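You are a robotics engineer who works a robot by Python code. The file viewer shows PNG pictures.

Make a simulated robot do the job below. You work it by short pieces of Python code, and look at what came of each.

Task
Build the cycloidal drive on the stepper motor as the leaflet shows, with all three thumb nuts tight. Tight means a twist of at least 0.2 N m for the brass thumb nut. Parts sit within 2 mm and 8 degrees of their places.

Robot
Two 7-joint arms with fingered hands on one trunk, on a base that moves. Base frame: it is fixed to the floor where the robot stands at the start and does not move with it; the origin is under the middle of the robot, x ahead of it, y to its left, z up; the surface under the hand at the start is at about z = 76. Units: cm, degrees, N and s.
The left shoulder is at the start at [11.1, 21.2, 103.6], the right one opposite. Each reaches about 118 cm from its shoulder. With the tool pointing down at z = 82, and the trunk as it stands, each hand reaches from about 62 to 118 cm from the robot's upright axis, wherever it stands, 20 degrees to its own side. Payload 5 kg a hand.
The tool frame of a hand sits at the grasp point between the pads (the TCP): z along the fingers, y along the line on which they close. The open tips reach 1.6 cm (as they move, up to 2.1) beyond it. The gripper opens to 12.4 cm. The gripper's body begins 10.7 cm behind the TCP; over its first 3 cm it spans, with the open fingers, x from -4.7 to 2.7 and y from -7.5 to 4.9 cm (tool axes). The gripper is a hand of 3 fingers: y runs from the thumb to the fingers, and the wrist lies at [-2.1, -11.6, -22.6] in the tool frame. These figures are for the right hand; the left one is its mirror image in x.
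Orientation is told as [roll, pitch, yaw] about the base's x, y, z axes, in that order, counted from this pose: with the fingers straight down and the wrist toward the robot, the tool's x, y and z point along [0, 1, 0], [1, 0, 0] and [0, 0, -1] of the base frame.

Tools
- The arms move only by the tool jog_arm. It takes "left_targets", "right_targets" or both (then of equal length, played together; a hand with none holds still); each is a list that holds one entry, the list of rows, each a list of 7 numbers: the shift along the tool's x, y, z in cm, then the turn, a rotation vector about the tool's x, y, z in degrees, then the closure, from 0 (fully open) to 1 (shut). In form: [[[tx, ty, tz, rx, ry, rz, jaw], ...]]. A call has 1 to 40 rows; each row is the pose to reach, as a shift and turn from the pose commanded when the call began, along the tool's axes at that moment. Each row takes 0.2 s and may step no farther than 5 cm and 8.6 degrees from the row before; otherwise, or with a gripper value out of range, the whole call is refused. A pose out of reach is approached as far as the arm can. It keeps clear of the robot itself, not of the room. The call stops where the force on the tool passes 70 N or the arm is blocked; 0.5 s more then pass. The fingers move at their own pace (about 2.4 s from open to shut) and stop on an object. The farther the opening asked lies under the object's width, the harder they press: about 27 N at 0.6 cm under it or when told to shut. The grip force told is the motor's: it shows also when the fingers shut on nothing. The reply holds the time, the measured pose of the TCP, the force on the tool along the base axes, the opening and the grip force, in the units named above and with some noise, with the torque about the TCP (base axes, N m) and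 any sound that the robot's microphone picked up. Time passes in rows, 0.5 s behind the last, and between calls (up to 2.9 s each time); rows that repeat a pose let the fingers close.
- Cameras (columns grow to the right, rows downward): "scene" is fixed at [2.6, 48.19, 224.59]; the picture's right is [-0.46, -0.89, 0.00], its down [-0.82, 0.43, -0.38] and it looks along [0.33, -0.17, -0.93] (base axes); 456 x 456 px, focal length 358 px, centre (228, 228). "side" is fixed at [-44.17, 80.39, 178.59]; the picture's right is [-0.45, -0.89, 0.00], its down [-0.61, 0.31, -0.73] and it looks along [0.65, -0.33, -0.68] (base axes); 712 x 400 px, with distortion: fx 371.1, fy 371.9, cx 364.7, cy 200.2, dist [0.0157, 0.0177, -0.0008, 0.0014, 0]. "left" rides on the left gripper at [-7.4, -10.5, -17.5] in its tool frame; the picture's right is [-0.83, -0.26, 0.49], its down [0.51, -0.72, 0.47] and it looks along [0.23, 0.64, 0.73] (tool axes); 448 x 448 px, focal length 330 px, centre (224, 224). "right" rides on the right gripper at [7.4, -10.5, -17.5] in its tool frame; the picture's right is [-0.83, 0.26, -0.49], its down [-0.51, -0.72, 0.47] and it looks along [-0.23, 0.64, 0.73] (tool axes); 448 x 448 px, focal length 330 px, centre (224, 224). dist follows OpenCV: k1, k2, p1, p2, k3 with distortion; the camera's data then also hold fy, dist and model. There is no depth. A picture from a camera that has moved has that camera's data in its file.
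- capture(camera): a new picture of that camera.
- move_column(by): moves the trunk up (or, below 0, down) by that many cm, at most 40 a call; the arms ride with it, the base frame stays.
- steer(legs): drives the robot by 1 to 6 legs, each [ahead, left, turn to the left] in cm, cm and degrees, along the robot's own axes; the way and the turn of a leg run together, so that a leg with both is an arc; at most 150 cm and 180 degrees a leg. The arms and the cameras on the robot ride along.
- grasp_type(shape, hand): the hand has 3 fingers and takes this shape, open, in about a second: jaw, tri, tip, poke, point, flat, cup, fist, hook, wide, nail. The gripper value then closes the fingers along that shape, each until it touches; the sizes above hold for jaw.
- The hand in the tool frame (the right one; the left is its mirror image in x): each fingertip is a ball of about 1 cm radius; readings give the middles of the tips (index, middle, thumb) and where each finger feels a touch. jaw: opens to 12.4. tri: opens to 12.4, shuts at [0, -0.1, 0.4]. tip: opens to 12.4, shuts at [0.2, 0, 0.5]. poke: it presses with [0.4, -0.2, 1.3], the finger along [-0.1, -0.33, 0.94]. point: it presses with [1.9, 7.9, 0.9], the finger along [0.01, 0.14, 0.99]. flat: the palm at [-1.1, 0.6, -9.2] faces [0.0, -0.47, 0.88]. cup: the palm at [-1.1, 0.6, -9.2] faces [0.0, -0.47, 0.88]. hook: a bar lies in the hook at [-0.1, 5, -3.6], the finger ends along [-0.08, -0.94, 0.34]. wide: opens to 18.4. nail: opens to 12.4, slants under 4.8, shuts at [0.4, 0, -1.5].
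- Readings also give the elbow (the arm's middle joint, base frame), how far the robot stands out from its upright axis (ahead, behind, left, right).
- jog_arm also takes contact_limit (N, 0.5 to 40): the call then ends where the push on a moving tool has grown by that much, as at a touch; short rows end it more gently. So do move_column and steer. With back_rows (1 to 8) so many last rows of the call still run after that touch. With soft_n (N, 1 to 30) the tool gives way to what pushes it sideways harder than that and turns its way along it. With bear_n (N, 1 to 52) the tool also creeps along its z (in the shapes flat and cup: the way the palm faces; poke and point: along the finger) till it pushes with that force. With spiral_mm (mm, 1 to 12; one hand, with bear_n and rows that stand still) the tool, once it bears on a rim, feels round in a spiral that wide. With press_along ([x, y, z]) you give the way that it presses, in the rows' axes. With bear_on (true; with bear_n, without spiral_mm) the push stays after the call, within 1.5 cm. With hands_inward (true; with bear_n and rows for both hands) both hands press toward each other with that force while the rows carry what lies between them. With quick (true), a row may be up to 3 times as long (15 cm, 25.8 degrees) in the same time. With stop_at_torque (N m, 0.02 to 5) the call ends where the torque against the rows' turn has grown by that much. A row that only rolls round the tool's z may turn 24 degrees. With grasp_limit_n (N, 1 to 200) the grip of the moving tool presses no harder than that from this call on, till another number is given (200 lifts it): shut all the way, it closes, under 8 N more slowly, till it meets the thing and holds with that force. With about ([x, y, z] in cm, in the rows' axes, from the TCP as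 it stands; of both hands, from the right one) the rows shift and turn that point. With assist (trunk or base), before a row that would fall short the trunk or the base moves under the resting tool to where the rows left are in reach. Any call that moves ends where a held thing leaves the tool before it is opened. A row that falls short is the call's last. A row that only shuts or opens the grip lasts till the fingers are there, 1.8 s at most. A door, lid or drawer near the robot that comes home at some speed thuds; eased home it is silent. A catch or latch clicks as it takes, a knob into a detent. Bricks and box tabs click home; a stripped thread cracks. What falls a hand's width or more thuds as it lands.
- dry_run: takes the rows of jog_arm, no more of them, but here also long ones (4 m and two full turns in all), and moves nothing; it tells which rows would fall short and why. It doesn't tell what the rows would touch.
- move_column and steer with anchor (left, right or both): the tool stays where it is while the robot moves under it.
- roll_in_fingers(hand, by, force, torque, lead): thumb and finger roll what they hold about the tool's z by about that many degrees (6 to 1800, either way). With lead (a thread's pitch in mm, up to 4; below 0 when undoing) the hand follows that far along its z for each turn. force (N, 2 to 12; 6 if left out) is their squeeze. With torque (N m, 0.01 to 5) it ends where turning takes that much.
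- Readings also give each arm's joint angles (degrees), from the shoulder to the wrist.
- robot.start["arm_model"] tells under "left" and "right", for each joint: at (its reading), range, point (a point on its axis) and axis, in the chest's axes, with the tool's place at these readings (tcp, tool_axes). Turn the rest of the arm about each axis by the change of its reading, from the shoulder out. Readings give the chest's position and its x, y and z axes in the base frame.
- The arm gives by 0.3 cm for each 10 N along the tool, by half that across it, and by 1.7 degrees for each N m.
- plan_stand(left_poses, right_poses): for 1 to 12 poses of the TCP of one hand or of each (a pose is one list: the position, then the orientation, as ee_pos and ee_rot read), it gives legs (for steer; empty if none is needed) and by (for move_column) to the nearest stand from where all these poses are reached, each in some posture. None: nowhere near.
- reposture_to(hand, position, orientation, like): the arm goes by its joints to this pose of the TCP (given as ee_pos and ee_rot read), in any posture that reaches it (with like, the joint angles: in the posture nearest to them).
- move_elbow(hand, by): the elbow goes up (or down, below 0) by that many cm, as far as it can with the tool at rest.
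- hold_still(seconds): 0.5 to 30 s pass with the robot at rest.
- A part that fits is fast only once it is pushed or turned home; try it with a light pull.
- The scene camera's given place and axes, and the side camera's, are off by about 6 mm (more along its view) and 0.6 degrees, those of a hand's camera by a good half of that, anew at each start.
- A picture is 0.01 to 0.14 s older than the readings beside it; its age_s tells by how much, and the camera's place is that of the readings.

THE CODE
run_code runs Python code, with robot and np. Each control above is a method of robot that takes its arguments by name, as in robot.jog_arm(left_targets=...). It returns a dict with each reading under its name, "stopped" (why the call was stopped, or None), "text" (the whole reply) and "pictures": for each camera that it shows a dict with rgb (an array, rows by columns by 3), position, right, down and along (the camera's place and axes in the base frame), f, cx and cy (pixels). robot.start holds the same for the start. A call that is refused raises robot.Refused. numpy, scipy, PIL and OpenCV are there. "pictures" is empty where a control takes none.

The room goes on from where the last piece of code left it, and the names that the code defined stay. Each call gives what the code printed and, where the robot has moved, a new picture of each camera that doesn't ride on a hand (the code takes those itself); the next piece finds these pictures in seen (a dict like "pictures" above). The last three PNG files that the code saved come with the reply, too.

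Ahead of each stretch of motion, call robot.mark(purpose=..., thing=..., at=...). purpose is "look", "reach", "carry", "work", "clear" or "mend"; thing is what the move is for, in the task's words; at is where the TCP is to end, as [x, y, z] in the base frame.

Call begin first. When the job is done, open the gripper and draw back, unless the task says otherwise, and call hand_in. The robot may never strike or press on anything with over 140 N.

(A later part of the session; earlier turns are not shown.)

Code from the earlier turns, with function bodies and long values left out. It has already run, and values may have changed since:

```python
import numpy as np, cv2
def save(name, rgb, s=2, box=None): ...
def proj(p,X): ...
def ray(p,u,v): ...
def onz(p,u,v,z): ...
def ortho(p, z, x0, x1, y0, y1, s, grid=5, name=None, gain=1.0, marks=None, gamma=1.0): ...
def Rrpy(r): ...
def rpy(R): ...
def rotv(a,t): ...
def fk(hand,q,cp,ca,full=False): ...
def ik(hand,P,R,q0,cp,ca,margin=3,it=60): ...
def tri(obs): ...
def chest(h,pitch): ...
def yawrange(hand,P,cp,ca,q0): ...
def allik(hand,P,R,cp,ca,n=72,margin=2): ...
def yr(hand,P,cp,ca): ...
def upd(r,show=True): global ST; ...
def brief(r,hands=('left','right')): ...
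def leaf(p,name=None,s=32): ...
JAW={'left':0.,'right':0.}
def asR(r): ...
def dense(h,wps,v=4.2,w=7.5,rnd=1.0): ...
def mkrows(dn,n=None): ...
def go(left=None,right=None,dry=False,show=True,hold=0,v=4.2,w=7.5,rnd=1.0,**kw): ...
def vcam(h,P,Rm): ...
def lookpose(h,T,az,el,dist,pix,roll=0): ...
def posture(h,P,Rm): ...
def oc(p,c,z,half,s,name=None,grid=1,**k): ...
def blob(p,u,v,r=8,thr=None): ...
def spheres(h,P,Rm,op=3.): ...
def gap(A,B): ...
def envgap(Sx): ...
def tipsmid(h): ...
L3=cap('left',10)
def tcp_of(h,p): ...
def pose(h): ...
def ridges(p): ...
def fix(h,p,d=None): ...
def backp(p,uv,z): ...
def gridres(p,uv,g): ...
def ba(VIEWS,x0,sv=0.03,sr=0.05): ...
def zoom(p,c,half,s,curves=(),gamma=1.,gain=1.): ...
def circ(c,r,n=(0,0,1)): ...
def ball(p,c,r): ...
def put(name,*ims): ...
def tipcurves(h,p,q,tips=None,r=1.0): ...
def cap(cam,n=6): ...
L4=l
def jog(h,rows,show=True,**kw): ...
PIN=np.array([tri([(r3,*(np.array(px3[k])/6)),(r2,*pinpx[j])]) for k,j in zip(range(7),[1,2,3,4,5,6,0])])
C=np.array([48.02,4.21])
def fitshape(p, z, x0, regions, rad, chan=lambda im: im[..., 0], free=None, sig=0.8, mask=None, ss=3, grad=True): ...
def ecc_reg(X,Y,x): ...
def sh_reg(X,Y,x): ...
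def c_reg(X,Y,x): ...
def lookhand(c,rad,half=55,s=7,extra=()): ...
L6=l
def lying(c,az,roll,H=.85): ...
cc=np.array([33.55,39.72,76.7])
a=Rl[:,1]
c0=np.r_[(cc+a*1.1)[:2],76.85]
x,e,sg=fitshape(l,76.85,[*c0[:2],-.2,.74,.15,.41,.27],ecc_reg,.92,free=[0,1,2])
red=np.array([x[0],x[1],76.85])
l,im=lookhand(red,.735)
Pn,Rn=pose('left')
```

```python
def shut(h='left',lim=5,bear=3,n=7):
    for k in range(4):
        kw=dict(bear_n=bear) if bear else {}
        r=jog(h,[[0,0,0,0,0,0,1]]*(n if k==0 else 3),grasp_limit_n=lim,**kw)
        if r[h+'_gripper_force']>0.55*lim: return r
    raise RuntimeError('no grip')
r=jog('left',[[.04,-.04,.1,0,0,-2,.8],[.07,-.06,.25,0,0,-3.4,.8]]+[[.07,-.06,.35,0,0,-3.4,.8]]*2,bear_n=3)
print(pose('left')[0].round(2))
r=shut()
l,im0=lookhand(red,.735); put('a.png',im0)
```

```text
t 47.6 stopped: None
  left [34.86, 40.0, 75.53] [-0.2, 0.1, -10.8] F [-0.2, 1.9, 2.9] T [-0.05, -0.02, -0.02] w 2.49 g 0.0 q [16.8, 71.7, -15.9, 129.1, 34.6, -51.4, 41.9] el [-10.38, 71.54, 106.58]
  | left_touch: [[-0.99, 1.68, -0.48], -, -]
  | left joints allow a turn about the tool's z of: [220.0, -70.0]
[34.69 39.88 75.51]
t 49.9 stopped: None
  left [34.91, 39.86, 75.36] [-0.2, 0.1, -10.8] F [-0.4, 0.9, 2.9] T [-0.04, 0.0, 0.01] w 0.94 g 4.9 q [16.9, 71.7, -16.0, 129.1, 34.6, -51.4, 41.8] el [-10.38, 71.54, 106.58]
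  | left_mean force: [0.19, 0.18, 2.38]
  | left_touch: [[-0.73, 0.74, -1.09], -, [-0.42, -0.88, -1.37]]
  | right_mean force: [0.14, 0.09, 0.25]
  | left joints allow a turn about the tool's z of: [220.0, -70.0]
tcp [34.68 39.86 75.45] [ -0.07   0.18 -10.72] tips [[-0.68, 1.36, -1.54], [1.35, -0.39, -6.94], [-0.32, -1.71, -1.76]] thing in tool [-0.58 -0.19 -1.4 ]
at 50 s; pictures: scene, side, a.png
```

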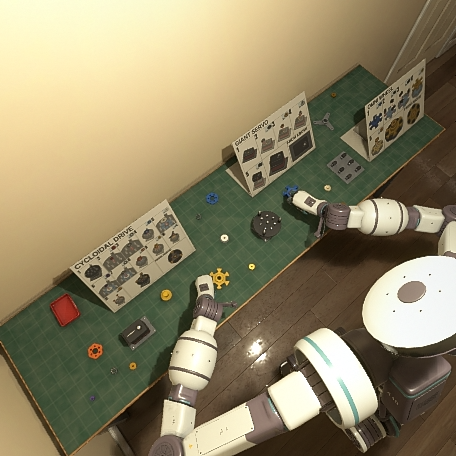

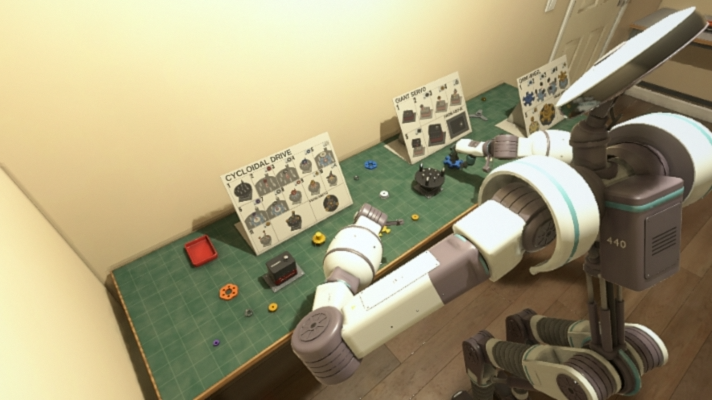

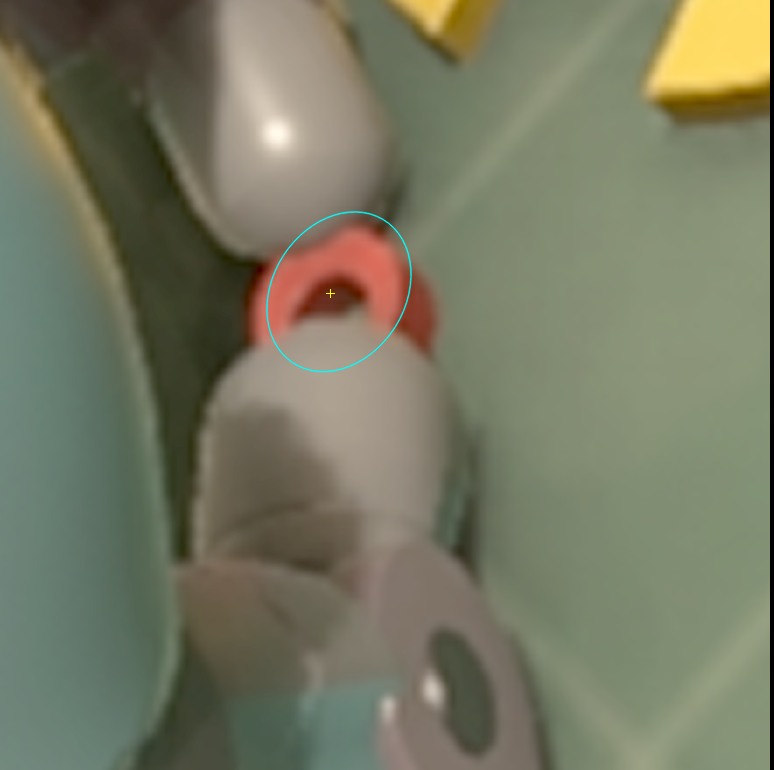

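```python
robot.mark(purpose='carry',thing='red eccentric',at=[48,4.5,84.8])
r=jog('left',[[0,0,-.5,0,0,0,1],[0,0,-1.3,0,0,0,1],[0,0,-2.1,0,0,0,1],[0,0,-2.9,0,0,0,1]])
Pn,Rn=pose('left')
l,im=lookhand(Pn+Rn@[-.5,-.2,-1.38],.735,half=35,s=11); put('a.png',zoom(l,(222,295),35,11,gamma=.7),im)
```

```text
t 51.1 stopped: None
  left [34.78, 39.76, 78.13] [-0.2, 0.2, -10.8] F [-0.6, 1.2, 0.6] T [-0.01, -0.02, 0.01] w 0.78 g 5.2 q [17.0, 74.2, -14.1, 131.2, 37.0, -52.6, 43.0] el [-9.71, 72.07, 108.54]
  | left_touch: [[-0.53, 0.49, -1.12], -, [-0.44, -0.93, -1.24]]
  | left joints allow a turn about the tool's z of: [220.0, -70.0]
tcp [34.75 39.7  78.19] [ -0.03   0.12 -10.82] tips [[-0.58, 1.16, -1.41], [1.29, -0.23, -6.86], [-0.32, -1.71, -1.76]] thing in tool [-0.5  -0.2  -1.38]
at 51 s; pictures: scene, side, a.png
```

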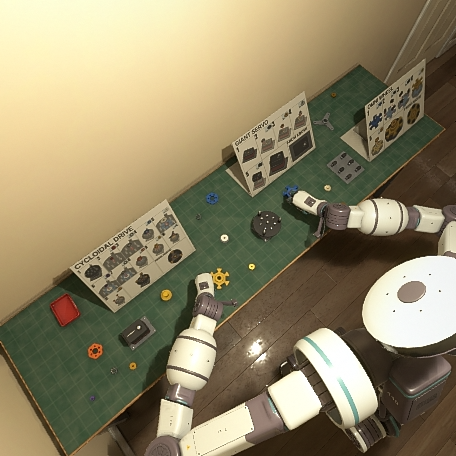

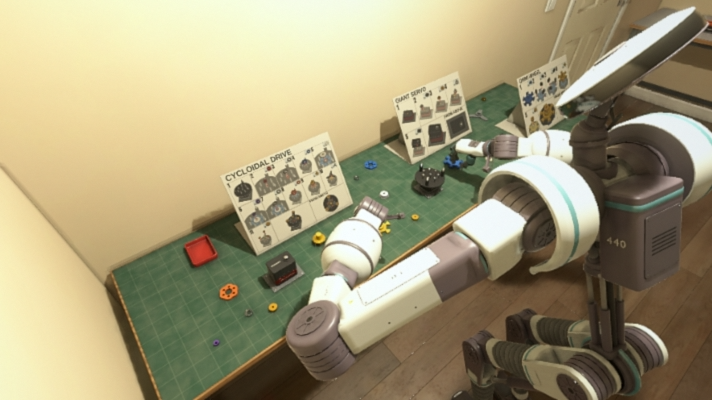

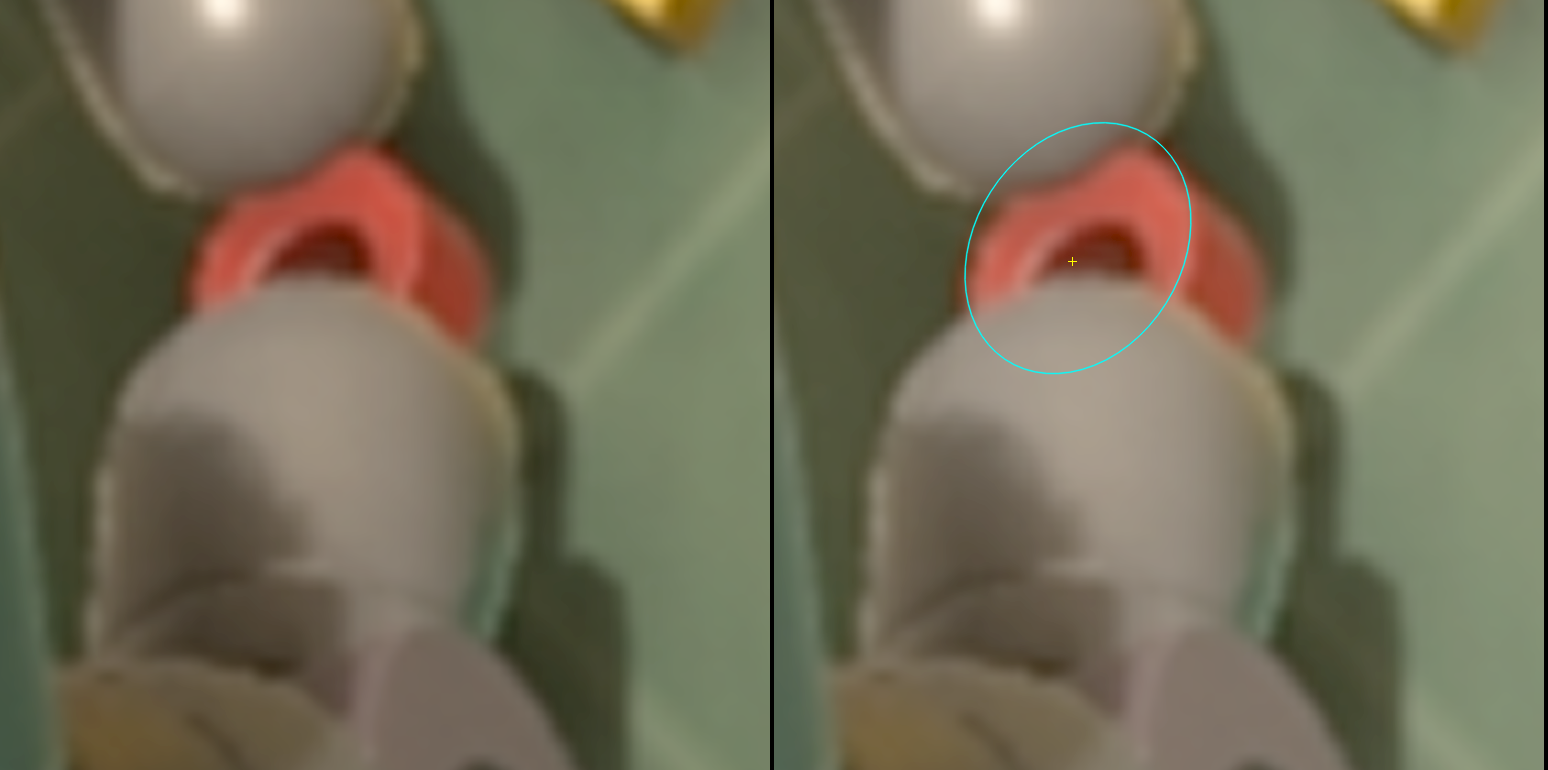

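```python
Rl=asR(-77.5); P=np.r_[C,85.0]-Rl@[-.48,-.37,0]
print(gap(spheres('left',P,Rl,1.5),spheres('right',*pose('right'),1.5)),posture('left',P,Rl))
Lw=[([35.5,38,85],-15),([45,12,89.5],-65),(P+[0,0,3.5],-77.5),(P,-77.5,None,1.5)]
go(Lw,dry=True)
r=go(Lw,v=3.6,w=6.5)
l=cap('left',10); rr=cap('right',10); Pn,Rn=tcp_of('left',l); print(P.round(2),Pn.round(2),rpy(Rn).round(2))
S0=np.r_[C,83.9]
put('a.png',zoom(l,(222,295),90,4.4,[circ(S0,.375)]+[circ(T,.32) for T in PIN],gamma=.7),zoom(rr,(90,90),90,4.4,[circ(S0,.375)]+[circ(T,.32) for T in PIN],gamma=.7))
```

```text
5.185984648631053 [ 62.  19. -31. 105.  59. -91. -30.]
rows 16 every row is in reach
left fingertips at the last pose, as now bent (base frame): [[48.4, 2.9, 86.5], [49.9, 4.7, 92.0], [48.1, 5.8, 86.8]]
t 52.8 stopped: stopped in row 7 (left hand): the held thing left the tool; the commanded pose is now the measured one
  left [37.43, 32.83, 86.0] [0.1, -0.2, -25.4] F [-0.6, -0.5, -0.7] T [-0.05, -0.02, -0.01] w 0.0 g 2.4 q [37.7, 68.0, -21.4, 133.0, 51.8, -62.9, 25.1] el [-3.77, 69.84, 104.19]
  | left joints allow a turn about the tool's z of: [210.0, -70.0]
  | stopped in row 7 (left hand): the held thing left the tool; the commanded pose is now the measured one
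[48.57  3.95 85.  ] [37.44 32.82 85.93] [  0.    -0.13 -25.47]
at 53 s; pictures: scene, side, a.png
```

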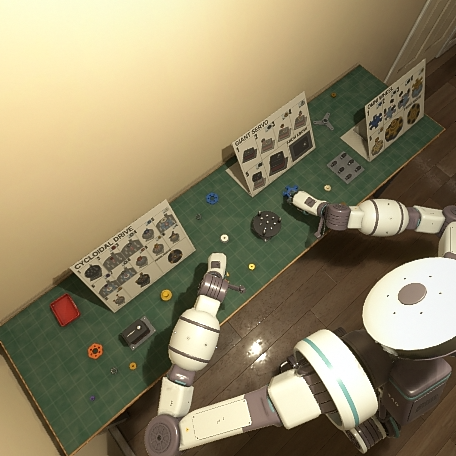

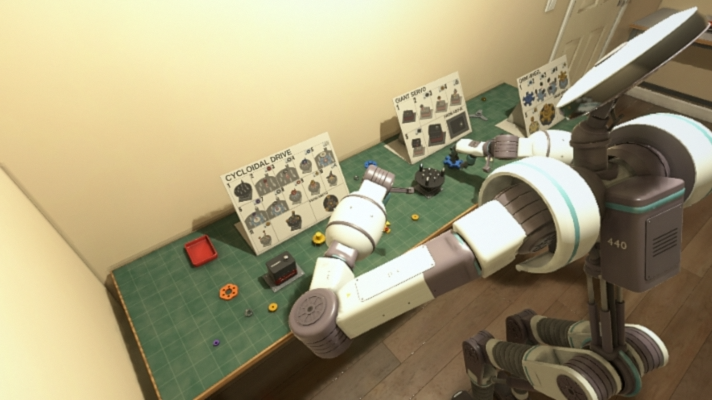

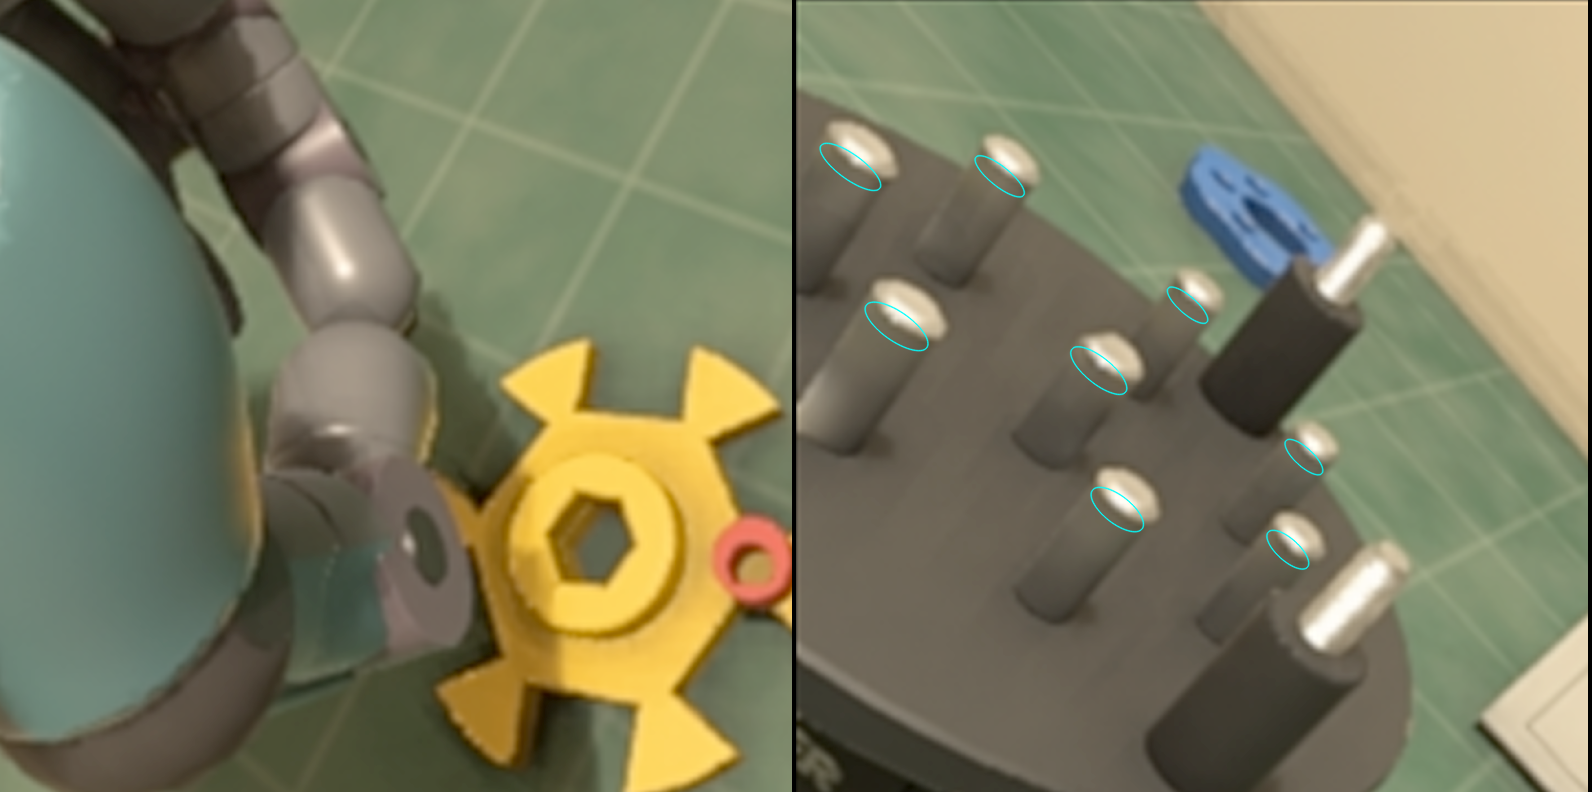

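```python
L8=l
# height of the yellow part's plate from two views
c=onz(l,222-90+755/4.4,295-90+560/4.4,77.5); print(c)
for z in (76.6,77.,):
    pass
put('a.png',oc(L6,[37.3,33.5],76.6,6,60),oc(l,[37.3,33.5],76.6,6,60))
put('b.png',zoom(l,c,30,13,gamma=.8),oc(l,c,77.5,1.5,260))
```

```text
[34.68864483 31.44528615 77.5       ]
at 53 s; pictures: a.png, b.png
```

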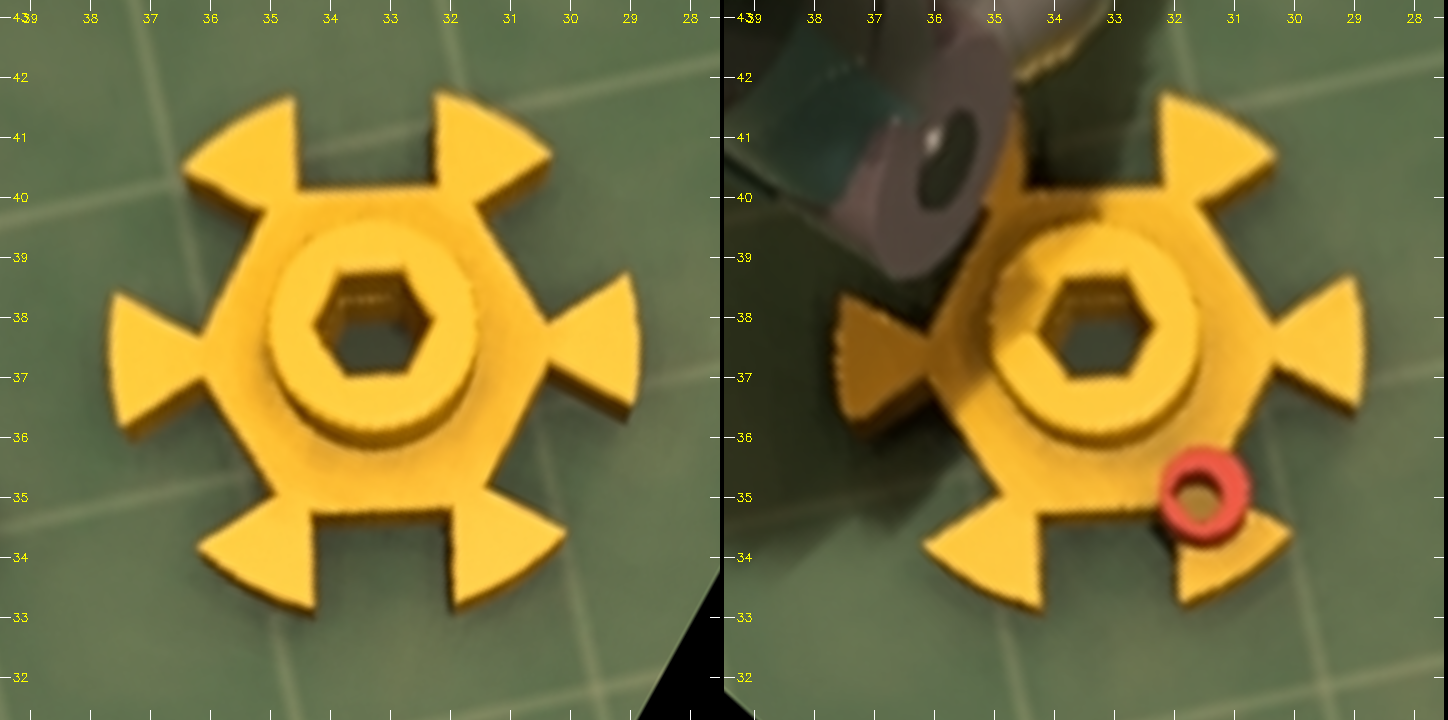

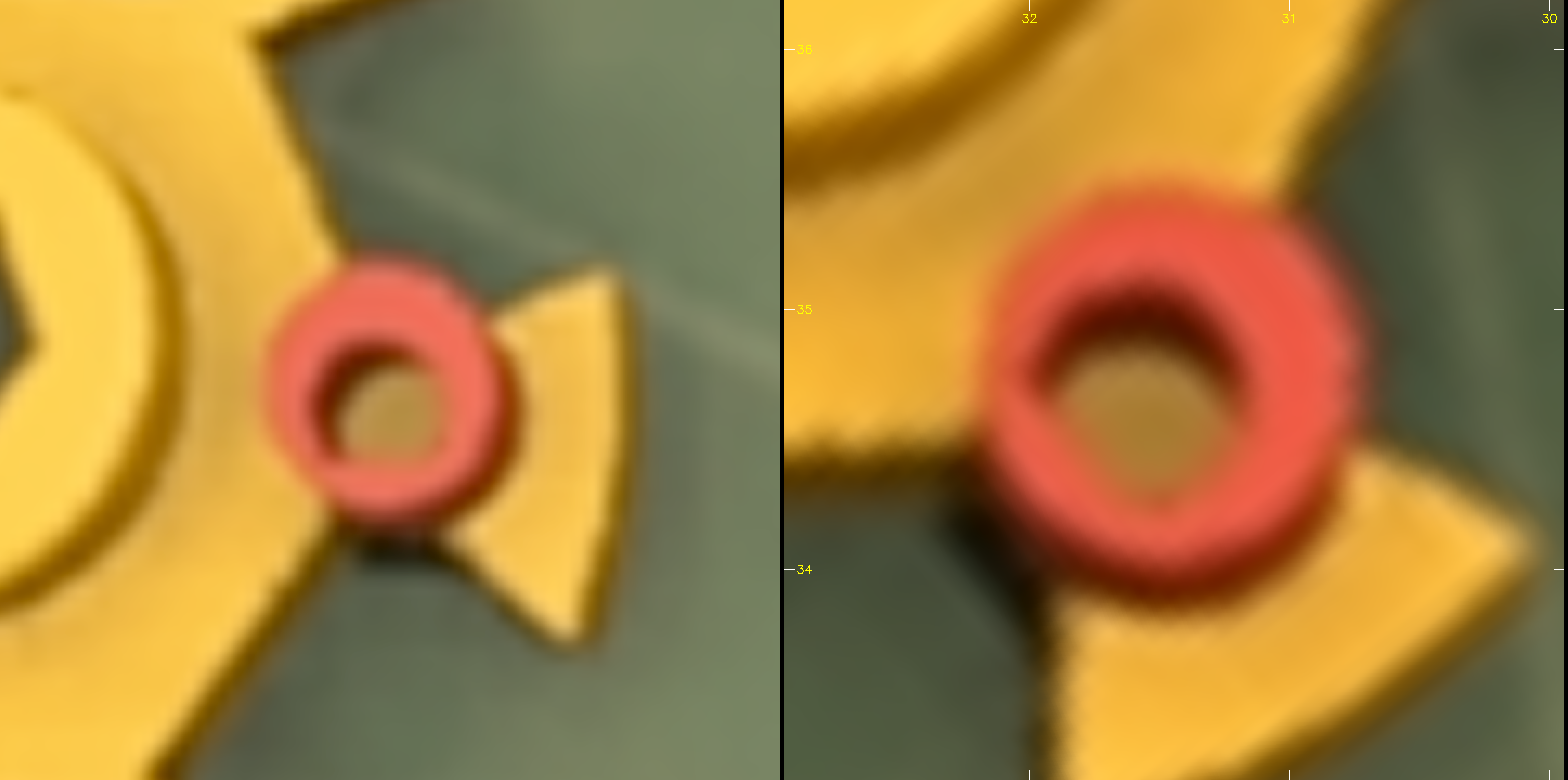

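```python
l3=fix('left',L3)
put('a.png',oc(L4,[37.3,35.5],76.6,3.5,110),oc(L8,[37.3,35.5],76.6,3.5,110))
for z in(77.4,77.5,77.6):
    c=onz(L8,222-90+755/4.4,295-90+560/4.4,z)
    x,e,sg=fitshape(L8,z,[*c[:2],-.7,.74,.15,.41,.27],ecc_reg,.95,chan=lambda im:np.dstack([im[...,0],im[...,1]]),free=[0,1,2,3]); print(z,x.round(3),np.degrees(x[2]).round(1),e,sg)
```

```text
77.4 [34.805 31.47  -0.96   0.705  0.15   0.41   0.27 ] -55.0 36.1 0.48
77.5 [34.765 31.467 -0.95   0.702  0.15   0.41   0.27 ] -54.4 36.1 0.49
77.6 [34.726 31.464 -0.938  0.699  0.15   0.41   0.27 ] -53.7 36.5 0.48
at 53 s; pictures: a.png
```

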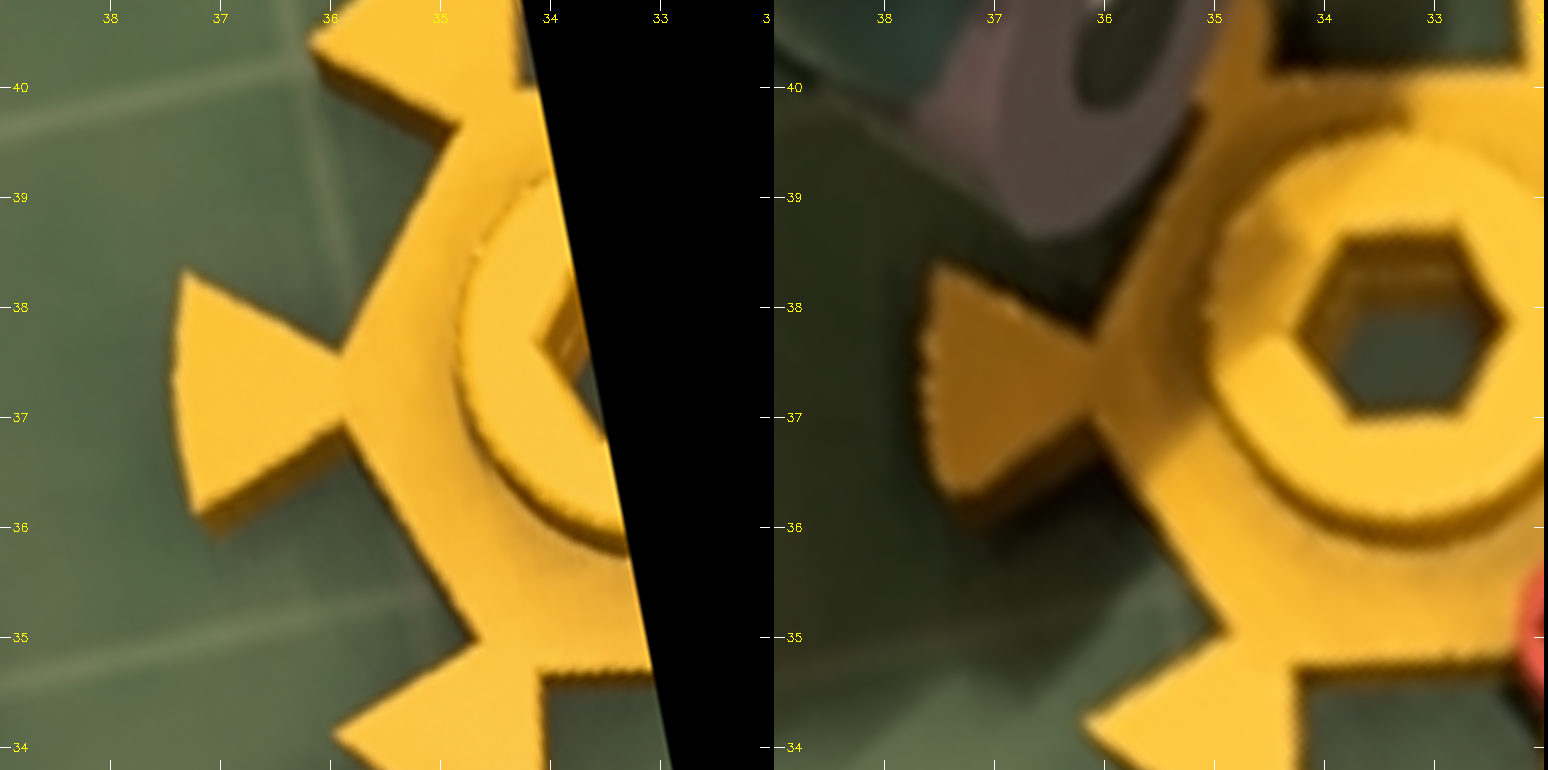

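```python
c=onz(L8,222-90+755/4.4,295-90+560/4.4,77.45)
tf=lambda im: np.clip(im[...,0]-1.2*im[...,1],60,200)
x,e,sg=fitshape(L8,77.45,[*c[:2],-.9,.74,.15,.41,.27],ecc_reg,.95,chan=tf,free=[0,1,2,3]); print(x.round(3),np.degrees(x[2]).round(1),e,sg)
red=np.array([x[0],x[1],77.45])
Rl=asR(-51); P=np.r_[red[:2],79.6]-Rl@[-0.12,-0.17,0]
print(posture('left',P,Rl),posture('left',P-[0,0,2],Rl))
robot.mark(purpose='mend',thing='red eccentric (pick it up from the yellow wheel part)',at=[*P[:2].round(1),77.8])
upd(robot.grasp_type(shape='tip',hand='left'),False); JAW['left']=0.
r=go([(P+[0,0,2],-51,.82,.55),(P,-51,.82,.8)],rnd=.7)
l,im=lookhand(red,.735); put('a.png',im,oc(l,red,77.45,2.5,150,marks=[(*red[:2],.735)],gamma=.7))
```

```text
[34.744 31.473 -0.918  0.711  0.15   0.41   0.27 ] -52.6 4.6 0.64
[ 33.  65. -22. 127.  67. -56. -11.] [ 32.  64. -23. 125.  66. -55. -11.]
t 57.2 stopped: None
  left [35.13, 31.44, 79.53] [0.1, -0.2, -51.3] F [0.2, -0.8, 1.3] T [-0.01, 0.0, 0.01] w 2.26 g 0.0 q [36.6, 69.1, -27.6, 126.6, 68.2, -51.6, -9.4] el [-4.61, 70.24, 104.86]
  | left joints allow a turn about the tool's z of: [190.0, -100.0]
tcp [35.08 31.49 79.45] [-1.000e-02 -7.000e-02 -5.125e+01] tips [[-0.2, 2.12, 0.5], [1.31, -0.41, -5.78], [0.06, -2.0, 0.31]] thing in tool [-0.28 -0.2   2.  ]
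at 57 s; pictures: scene, side, a.png
```

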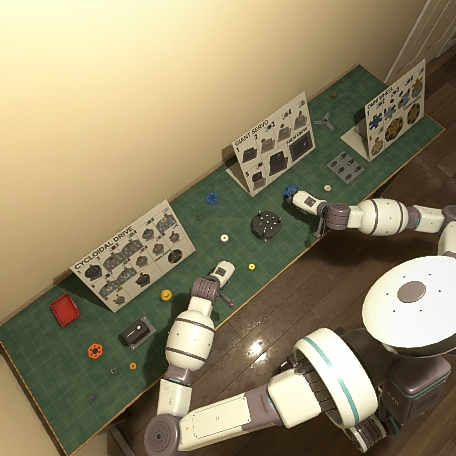

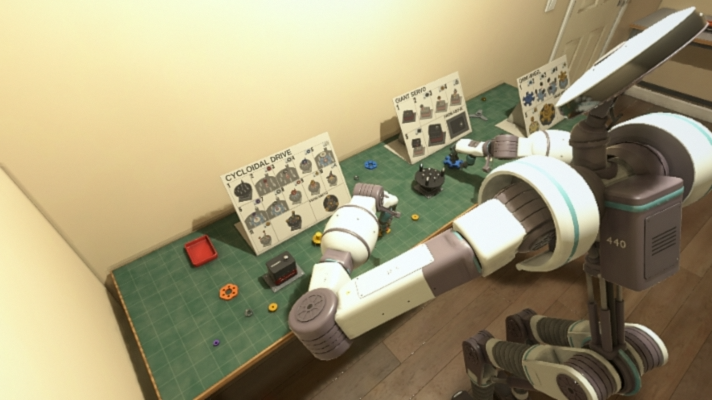

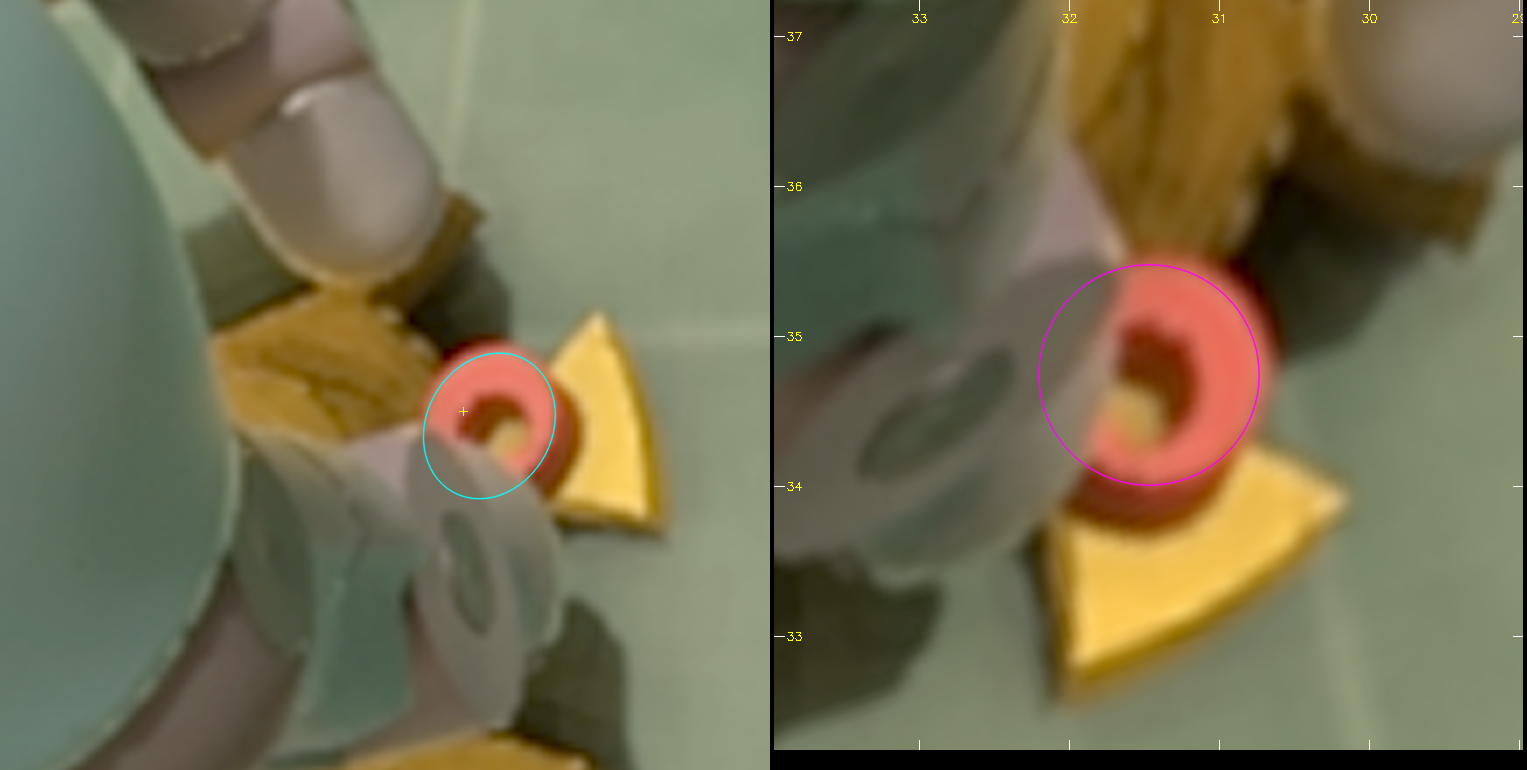

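```python
r=jog('left',[[-.18,-.06,.3,0,0,0,.82],[-.19,-.06,.7,0,0,0,.82],[-.19,-.06,1.1,0,0,0,.82],[-.19,-.06,1.45,0,0,0,.82],[-.19,-.06,1.65,0,0,0,.82]],contact_limit=2.5)
red=np.array([34.78,31.38,77.45])
l,im=lookhand(red,.735); put('a.png',im)
```

```text
t 58.5 stopped: None
  left [34.8, 31.58, 78.01] [0.1, -0.2, -51.3] F [0.2, -0.2, -0.2] T [0.03, 0.0, 0.01] w 2.37 g 0.0 q [35.6, 68.6, -28.2, 126.0, 67.0, -50.6, -9.8] el [-4.7, 70.09, 104.44]
  | left joints allow a turn about the tool's z of: [190.0, -100.0]
tcp [34.96 31.55 77.98] [  0.14  -0.13 -51.3 ] tips [[-0.2, 2.12, 0.5], [1.32, -0.47, -5.71], [0.04, -2.24, 0.21]] thing in tool [-0.24  0.02  0.53]
at 58 s; pictures: scene, side, a.png
```

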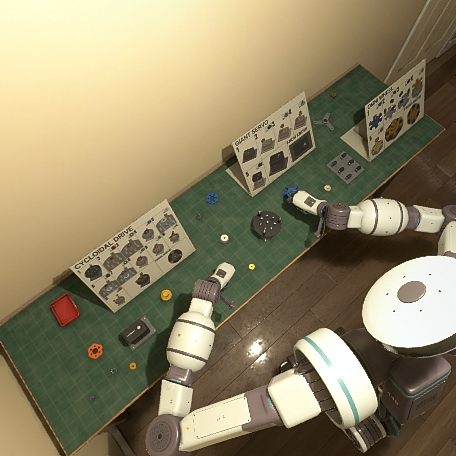

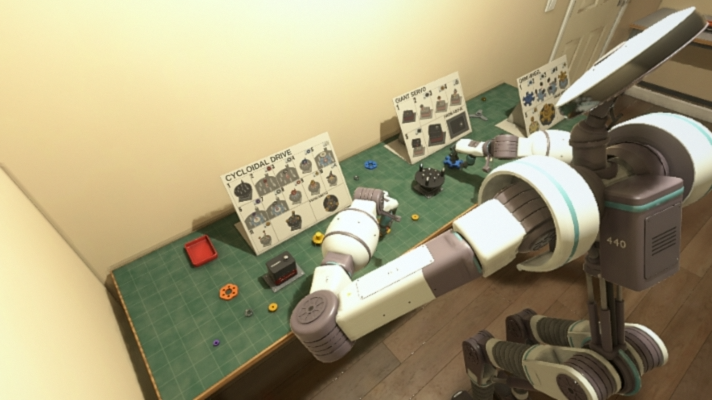

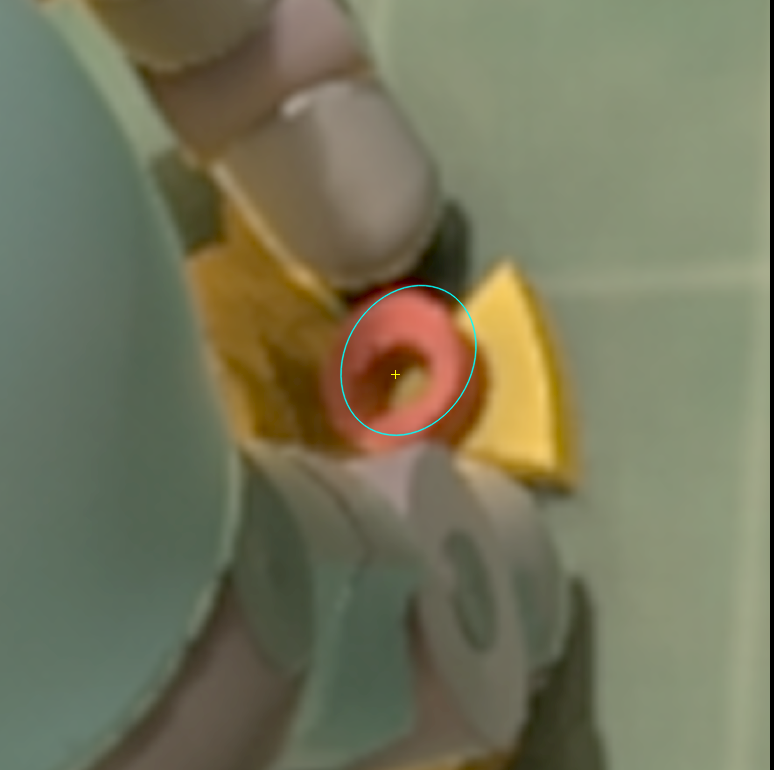

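```python
r=jog('left',[[0,0,.12,0,0,0,.82],[0,0,.22,0,0,0,.82]],contact_limit=2.5)
r=shut(lim=5,bear=0,n=6)
l,im=lookhand(red,.735); put('a.png',im)
```

```text
t 59.2 stopped: None
  left [34.93, 31.43, 77.84] [0.1, -0.2, -51.3] F [-0.3, -0.3, 0.2] T [0.03, -0.01, -0.02] w 2.37 g 0.0 q [35.6, 68.3, -28.3, 125.8, 66.8, -50.5, -9.9] el [-4.89, 70.0, 104.18]
  | left joints allow a turn about the tool's z of: [190.0, -100.0]
t 61.1 stopped: None
  left [34.95, 31.43, 77.86] [0.1, -0.2, -51.3] F [0.5, -0.9, 1.1] T [-0.01, 0.0, 0.0] w 0.9 g 5.1 q [35.6, 68.3, -28.3, 125.8, 66.9, -50.5, -9.9] el [-4.89, 70.0, 104.18]
  | left_mean force: [0.05, -0.01, 0.37]
  | left_touch: [[-0.21, 0.72, 0.46], -, [-0.04, -0.67, 0.4]]
  | right_mean force: [-0.01, 0.18, 0.16]
  | left joints allow a turn about the tool's z of: [190.0, -100.0]
tcp [34.97 31.42 77.81] [  0.09  -0.2  -51.32] tips [[-0.29, 1.51, 0.61], [1.24, -0.39, -6.65], [0.03, -1.63, 0.34]] thing in tool [-0.17 -0.09  0.36]
at 61 s; pictures: scene, side, a.png
```

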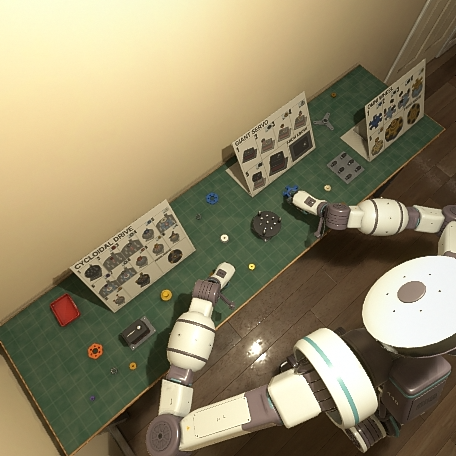

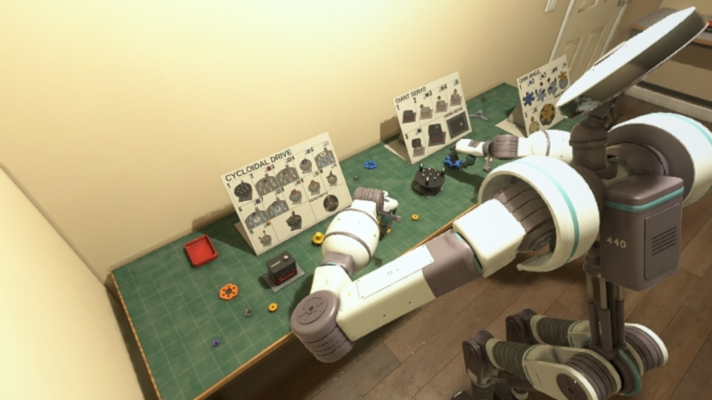

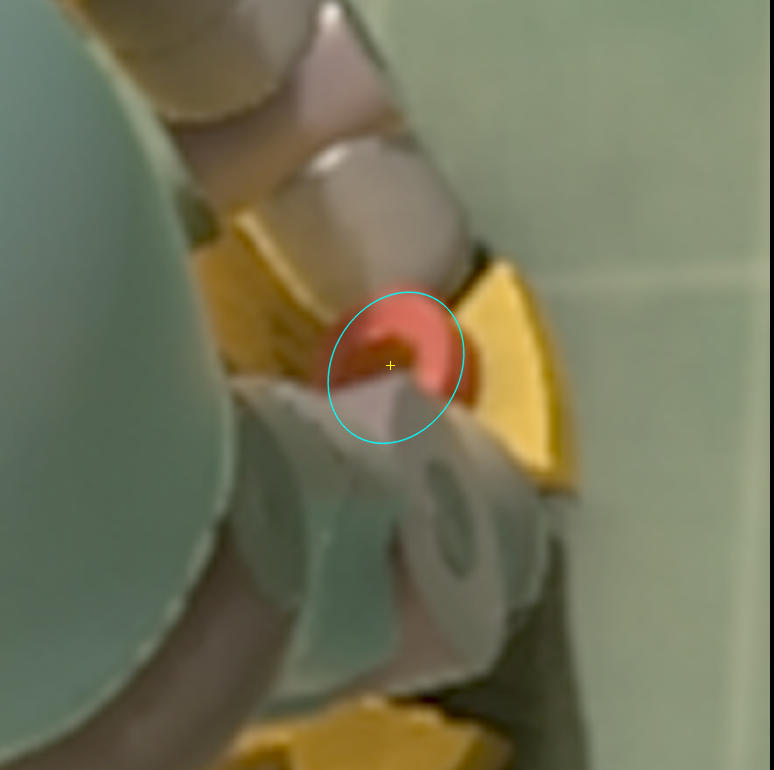

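```python
robot.mark(purpose='carry',thing='red eccentric',at=[48.2,4,86.5])
r=jog('left',[[0,0,-.4,0,0,0,1],[0,0,-1.1,0,0,0,1],[0,0,-1.9,0,0,0,1],[0,0,-2.7,0,0,0,1]])
Pn,Rn=pose('left')
l,im=lookhand(Pn+Rn@[-.12,-.02,.38],.735,half=35,s=11); put('a.png',im,zoom(l,(224,224),224,1.7))
```

```text
t 62.3 stopped: None
  left [34.8, 31.52, 80.54] [0.1, -0.2, -51.3] F [0.4, -0.6, 0.2] T [0.02, -0.03, 0.0] w 0.89 g 5.1 q [36.8, 69.9, -27.0, 127.7, 68.7, -52.1, -8.6] el [-4.47, 70.38, 105.46]
  | left_touch: [[-0.19, 0.72, 0.52], -, [-0.1, -0.69, 0.47]]
  | left joints allow a turn about the tool's z of: [190.0, -90.0]
tcp [34.81 31.45 80.61] [  0.11  -0.11 -51.28] tips [[-0.29, 1.51, 0.61], [1.2, -0.41, -6.78], [0.03, -1.63, 0.34]] thing in tool [-0.12 -0.02  0.38]
at 62 s; pictures: scene, side, a.png
```

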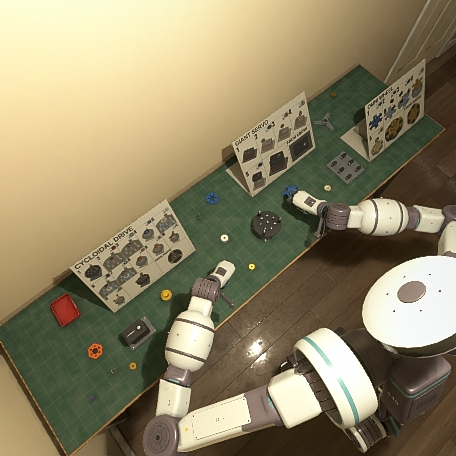

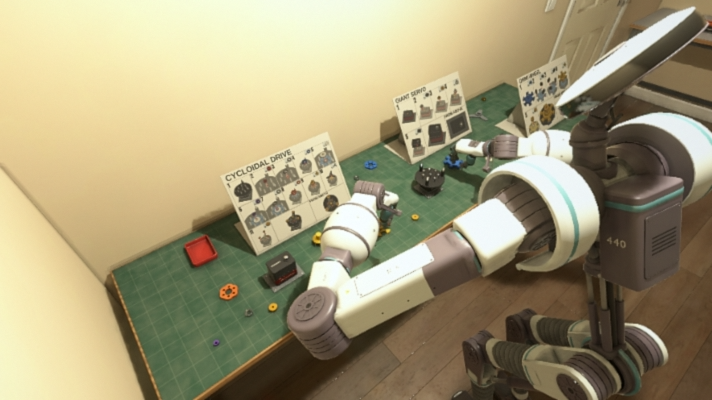

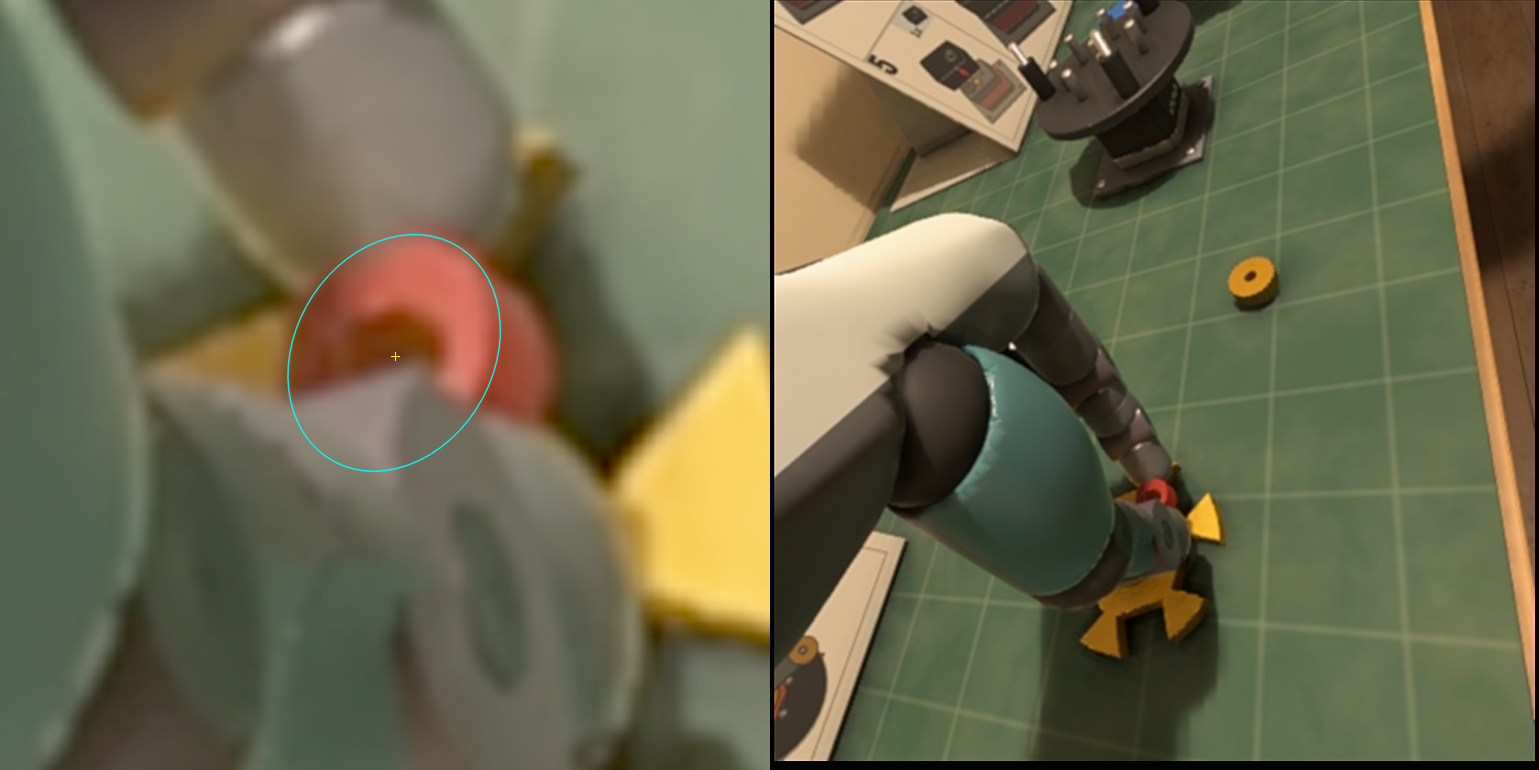

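```python
Rl=asR(-76.5); P=np.r_[C,85.95]-Rl@[-.12,-.17,0]
Lw=[([36.5,28,86],-55),([45.5,10,90.3],-72),(P+[0,0,3.8],-76.5),(P,-76.5,None,1.5)]
r=go(Lw,v=3.6,w=6.5)
l=cap('left',10); rr=cap('right',10); Pn,Rn=tcp_of('left',l); print(P.round(2),Pn.round(2),rpy(Rn).round(2))
S0=np.r_[C,83.9]
put('a.png',zoom(l,(222,295),90,4.4,[circ(S0,.375)]+[circ(T,.32) for T in PIN],gamma=.7),zoom(rr,(90,90),90,4.4,[circ(S0,.375)]+[circ(T,.32) for T in PIN],gamma=.7))
```

```text
t 65.6 stopped: None
  left [48.37, 4.06, 85.69] [-0.1, 0.0, -76.8] F [-0.1, -0.9, 0.2] T [-0.02, 0.01, -0.01] w 1.02 g 5.4 q [71.9, 30.2, -46.9, 106.3, 68.3, -77.6, -21.6] el [20.57, 47.99, 93.75]
  | left_touch: [[-0.28, 0.66, 0.53], -, [-0.09, -0.69, 0.36]]
  | left joints allow a turn about the tool's z of: [170.0, -100.0]
[48.18  4.07 85.95] [48.3   4.09 85.72] [-1.800e-01 -3.000e-02 -7.667e+01]
at 66 s; pictures: scene, side, a.png
```

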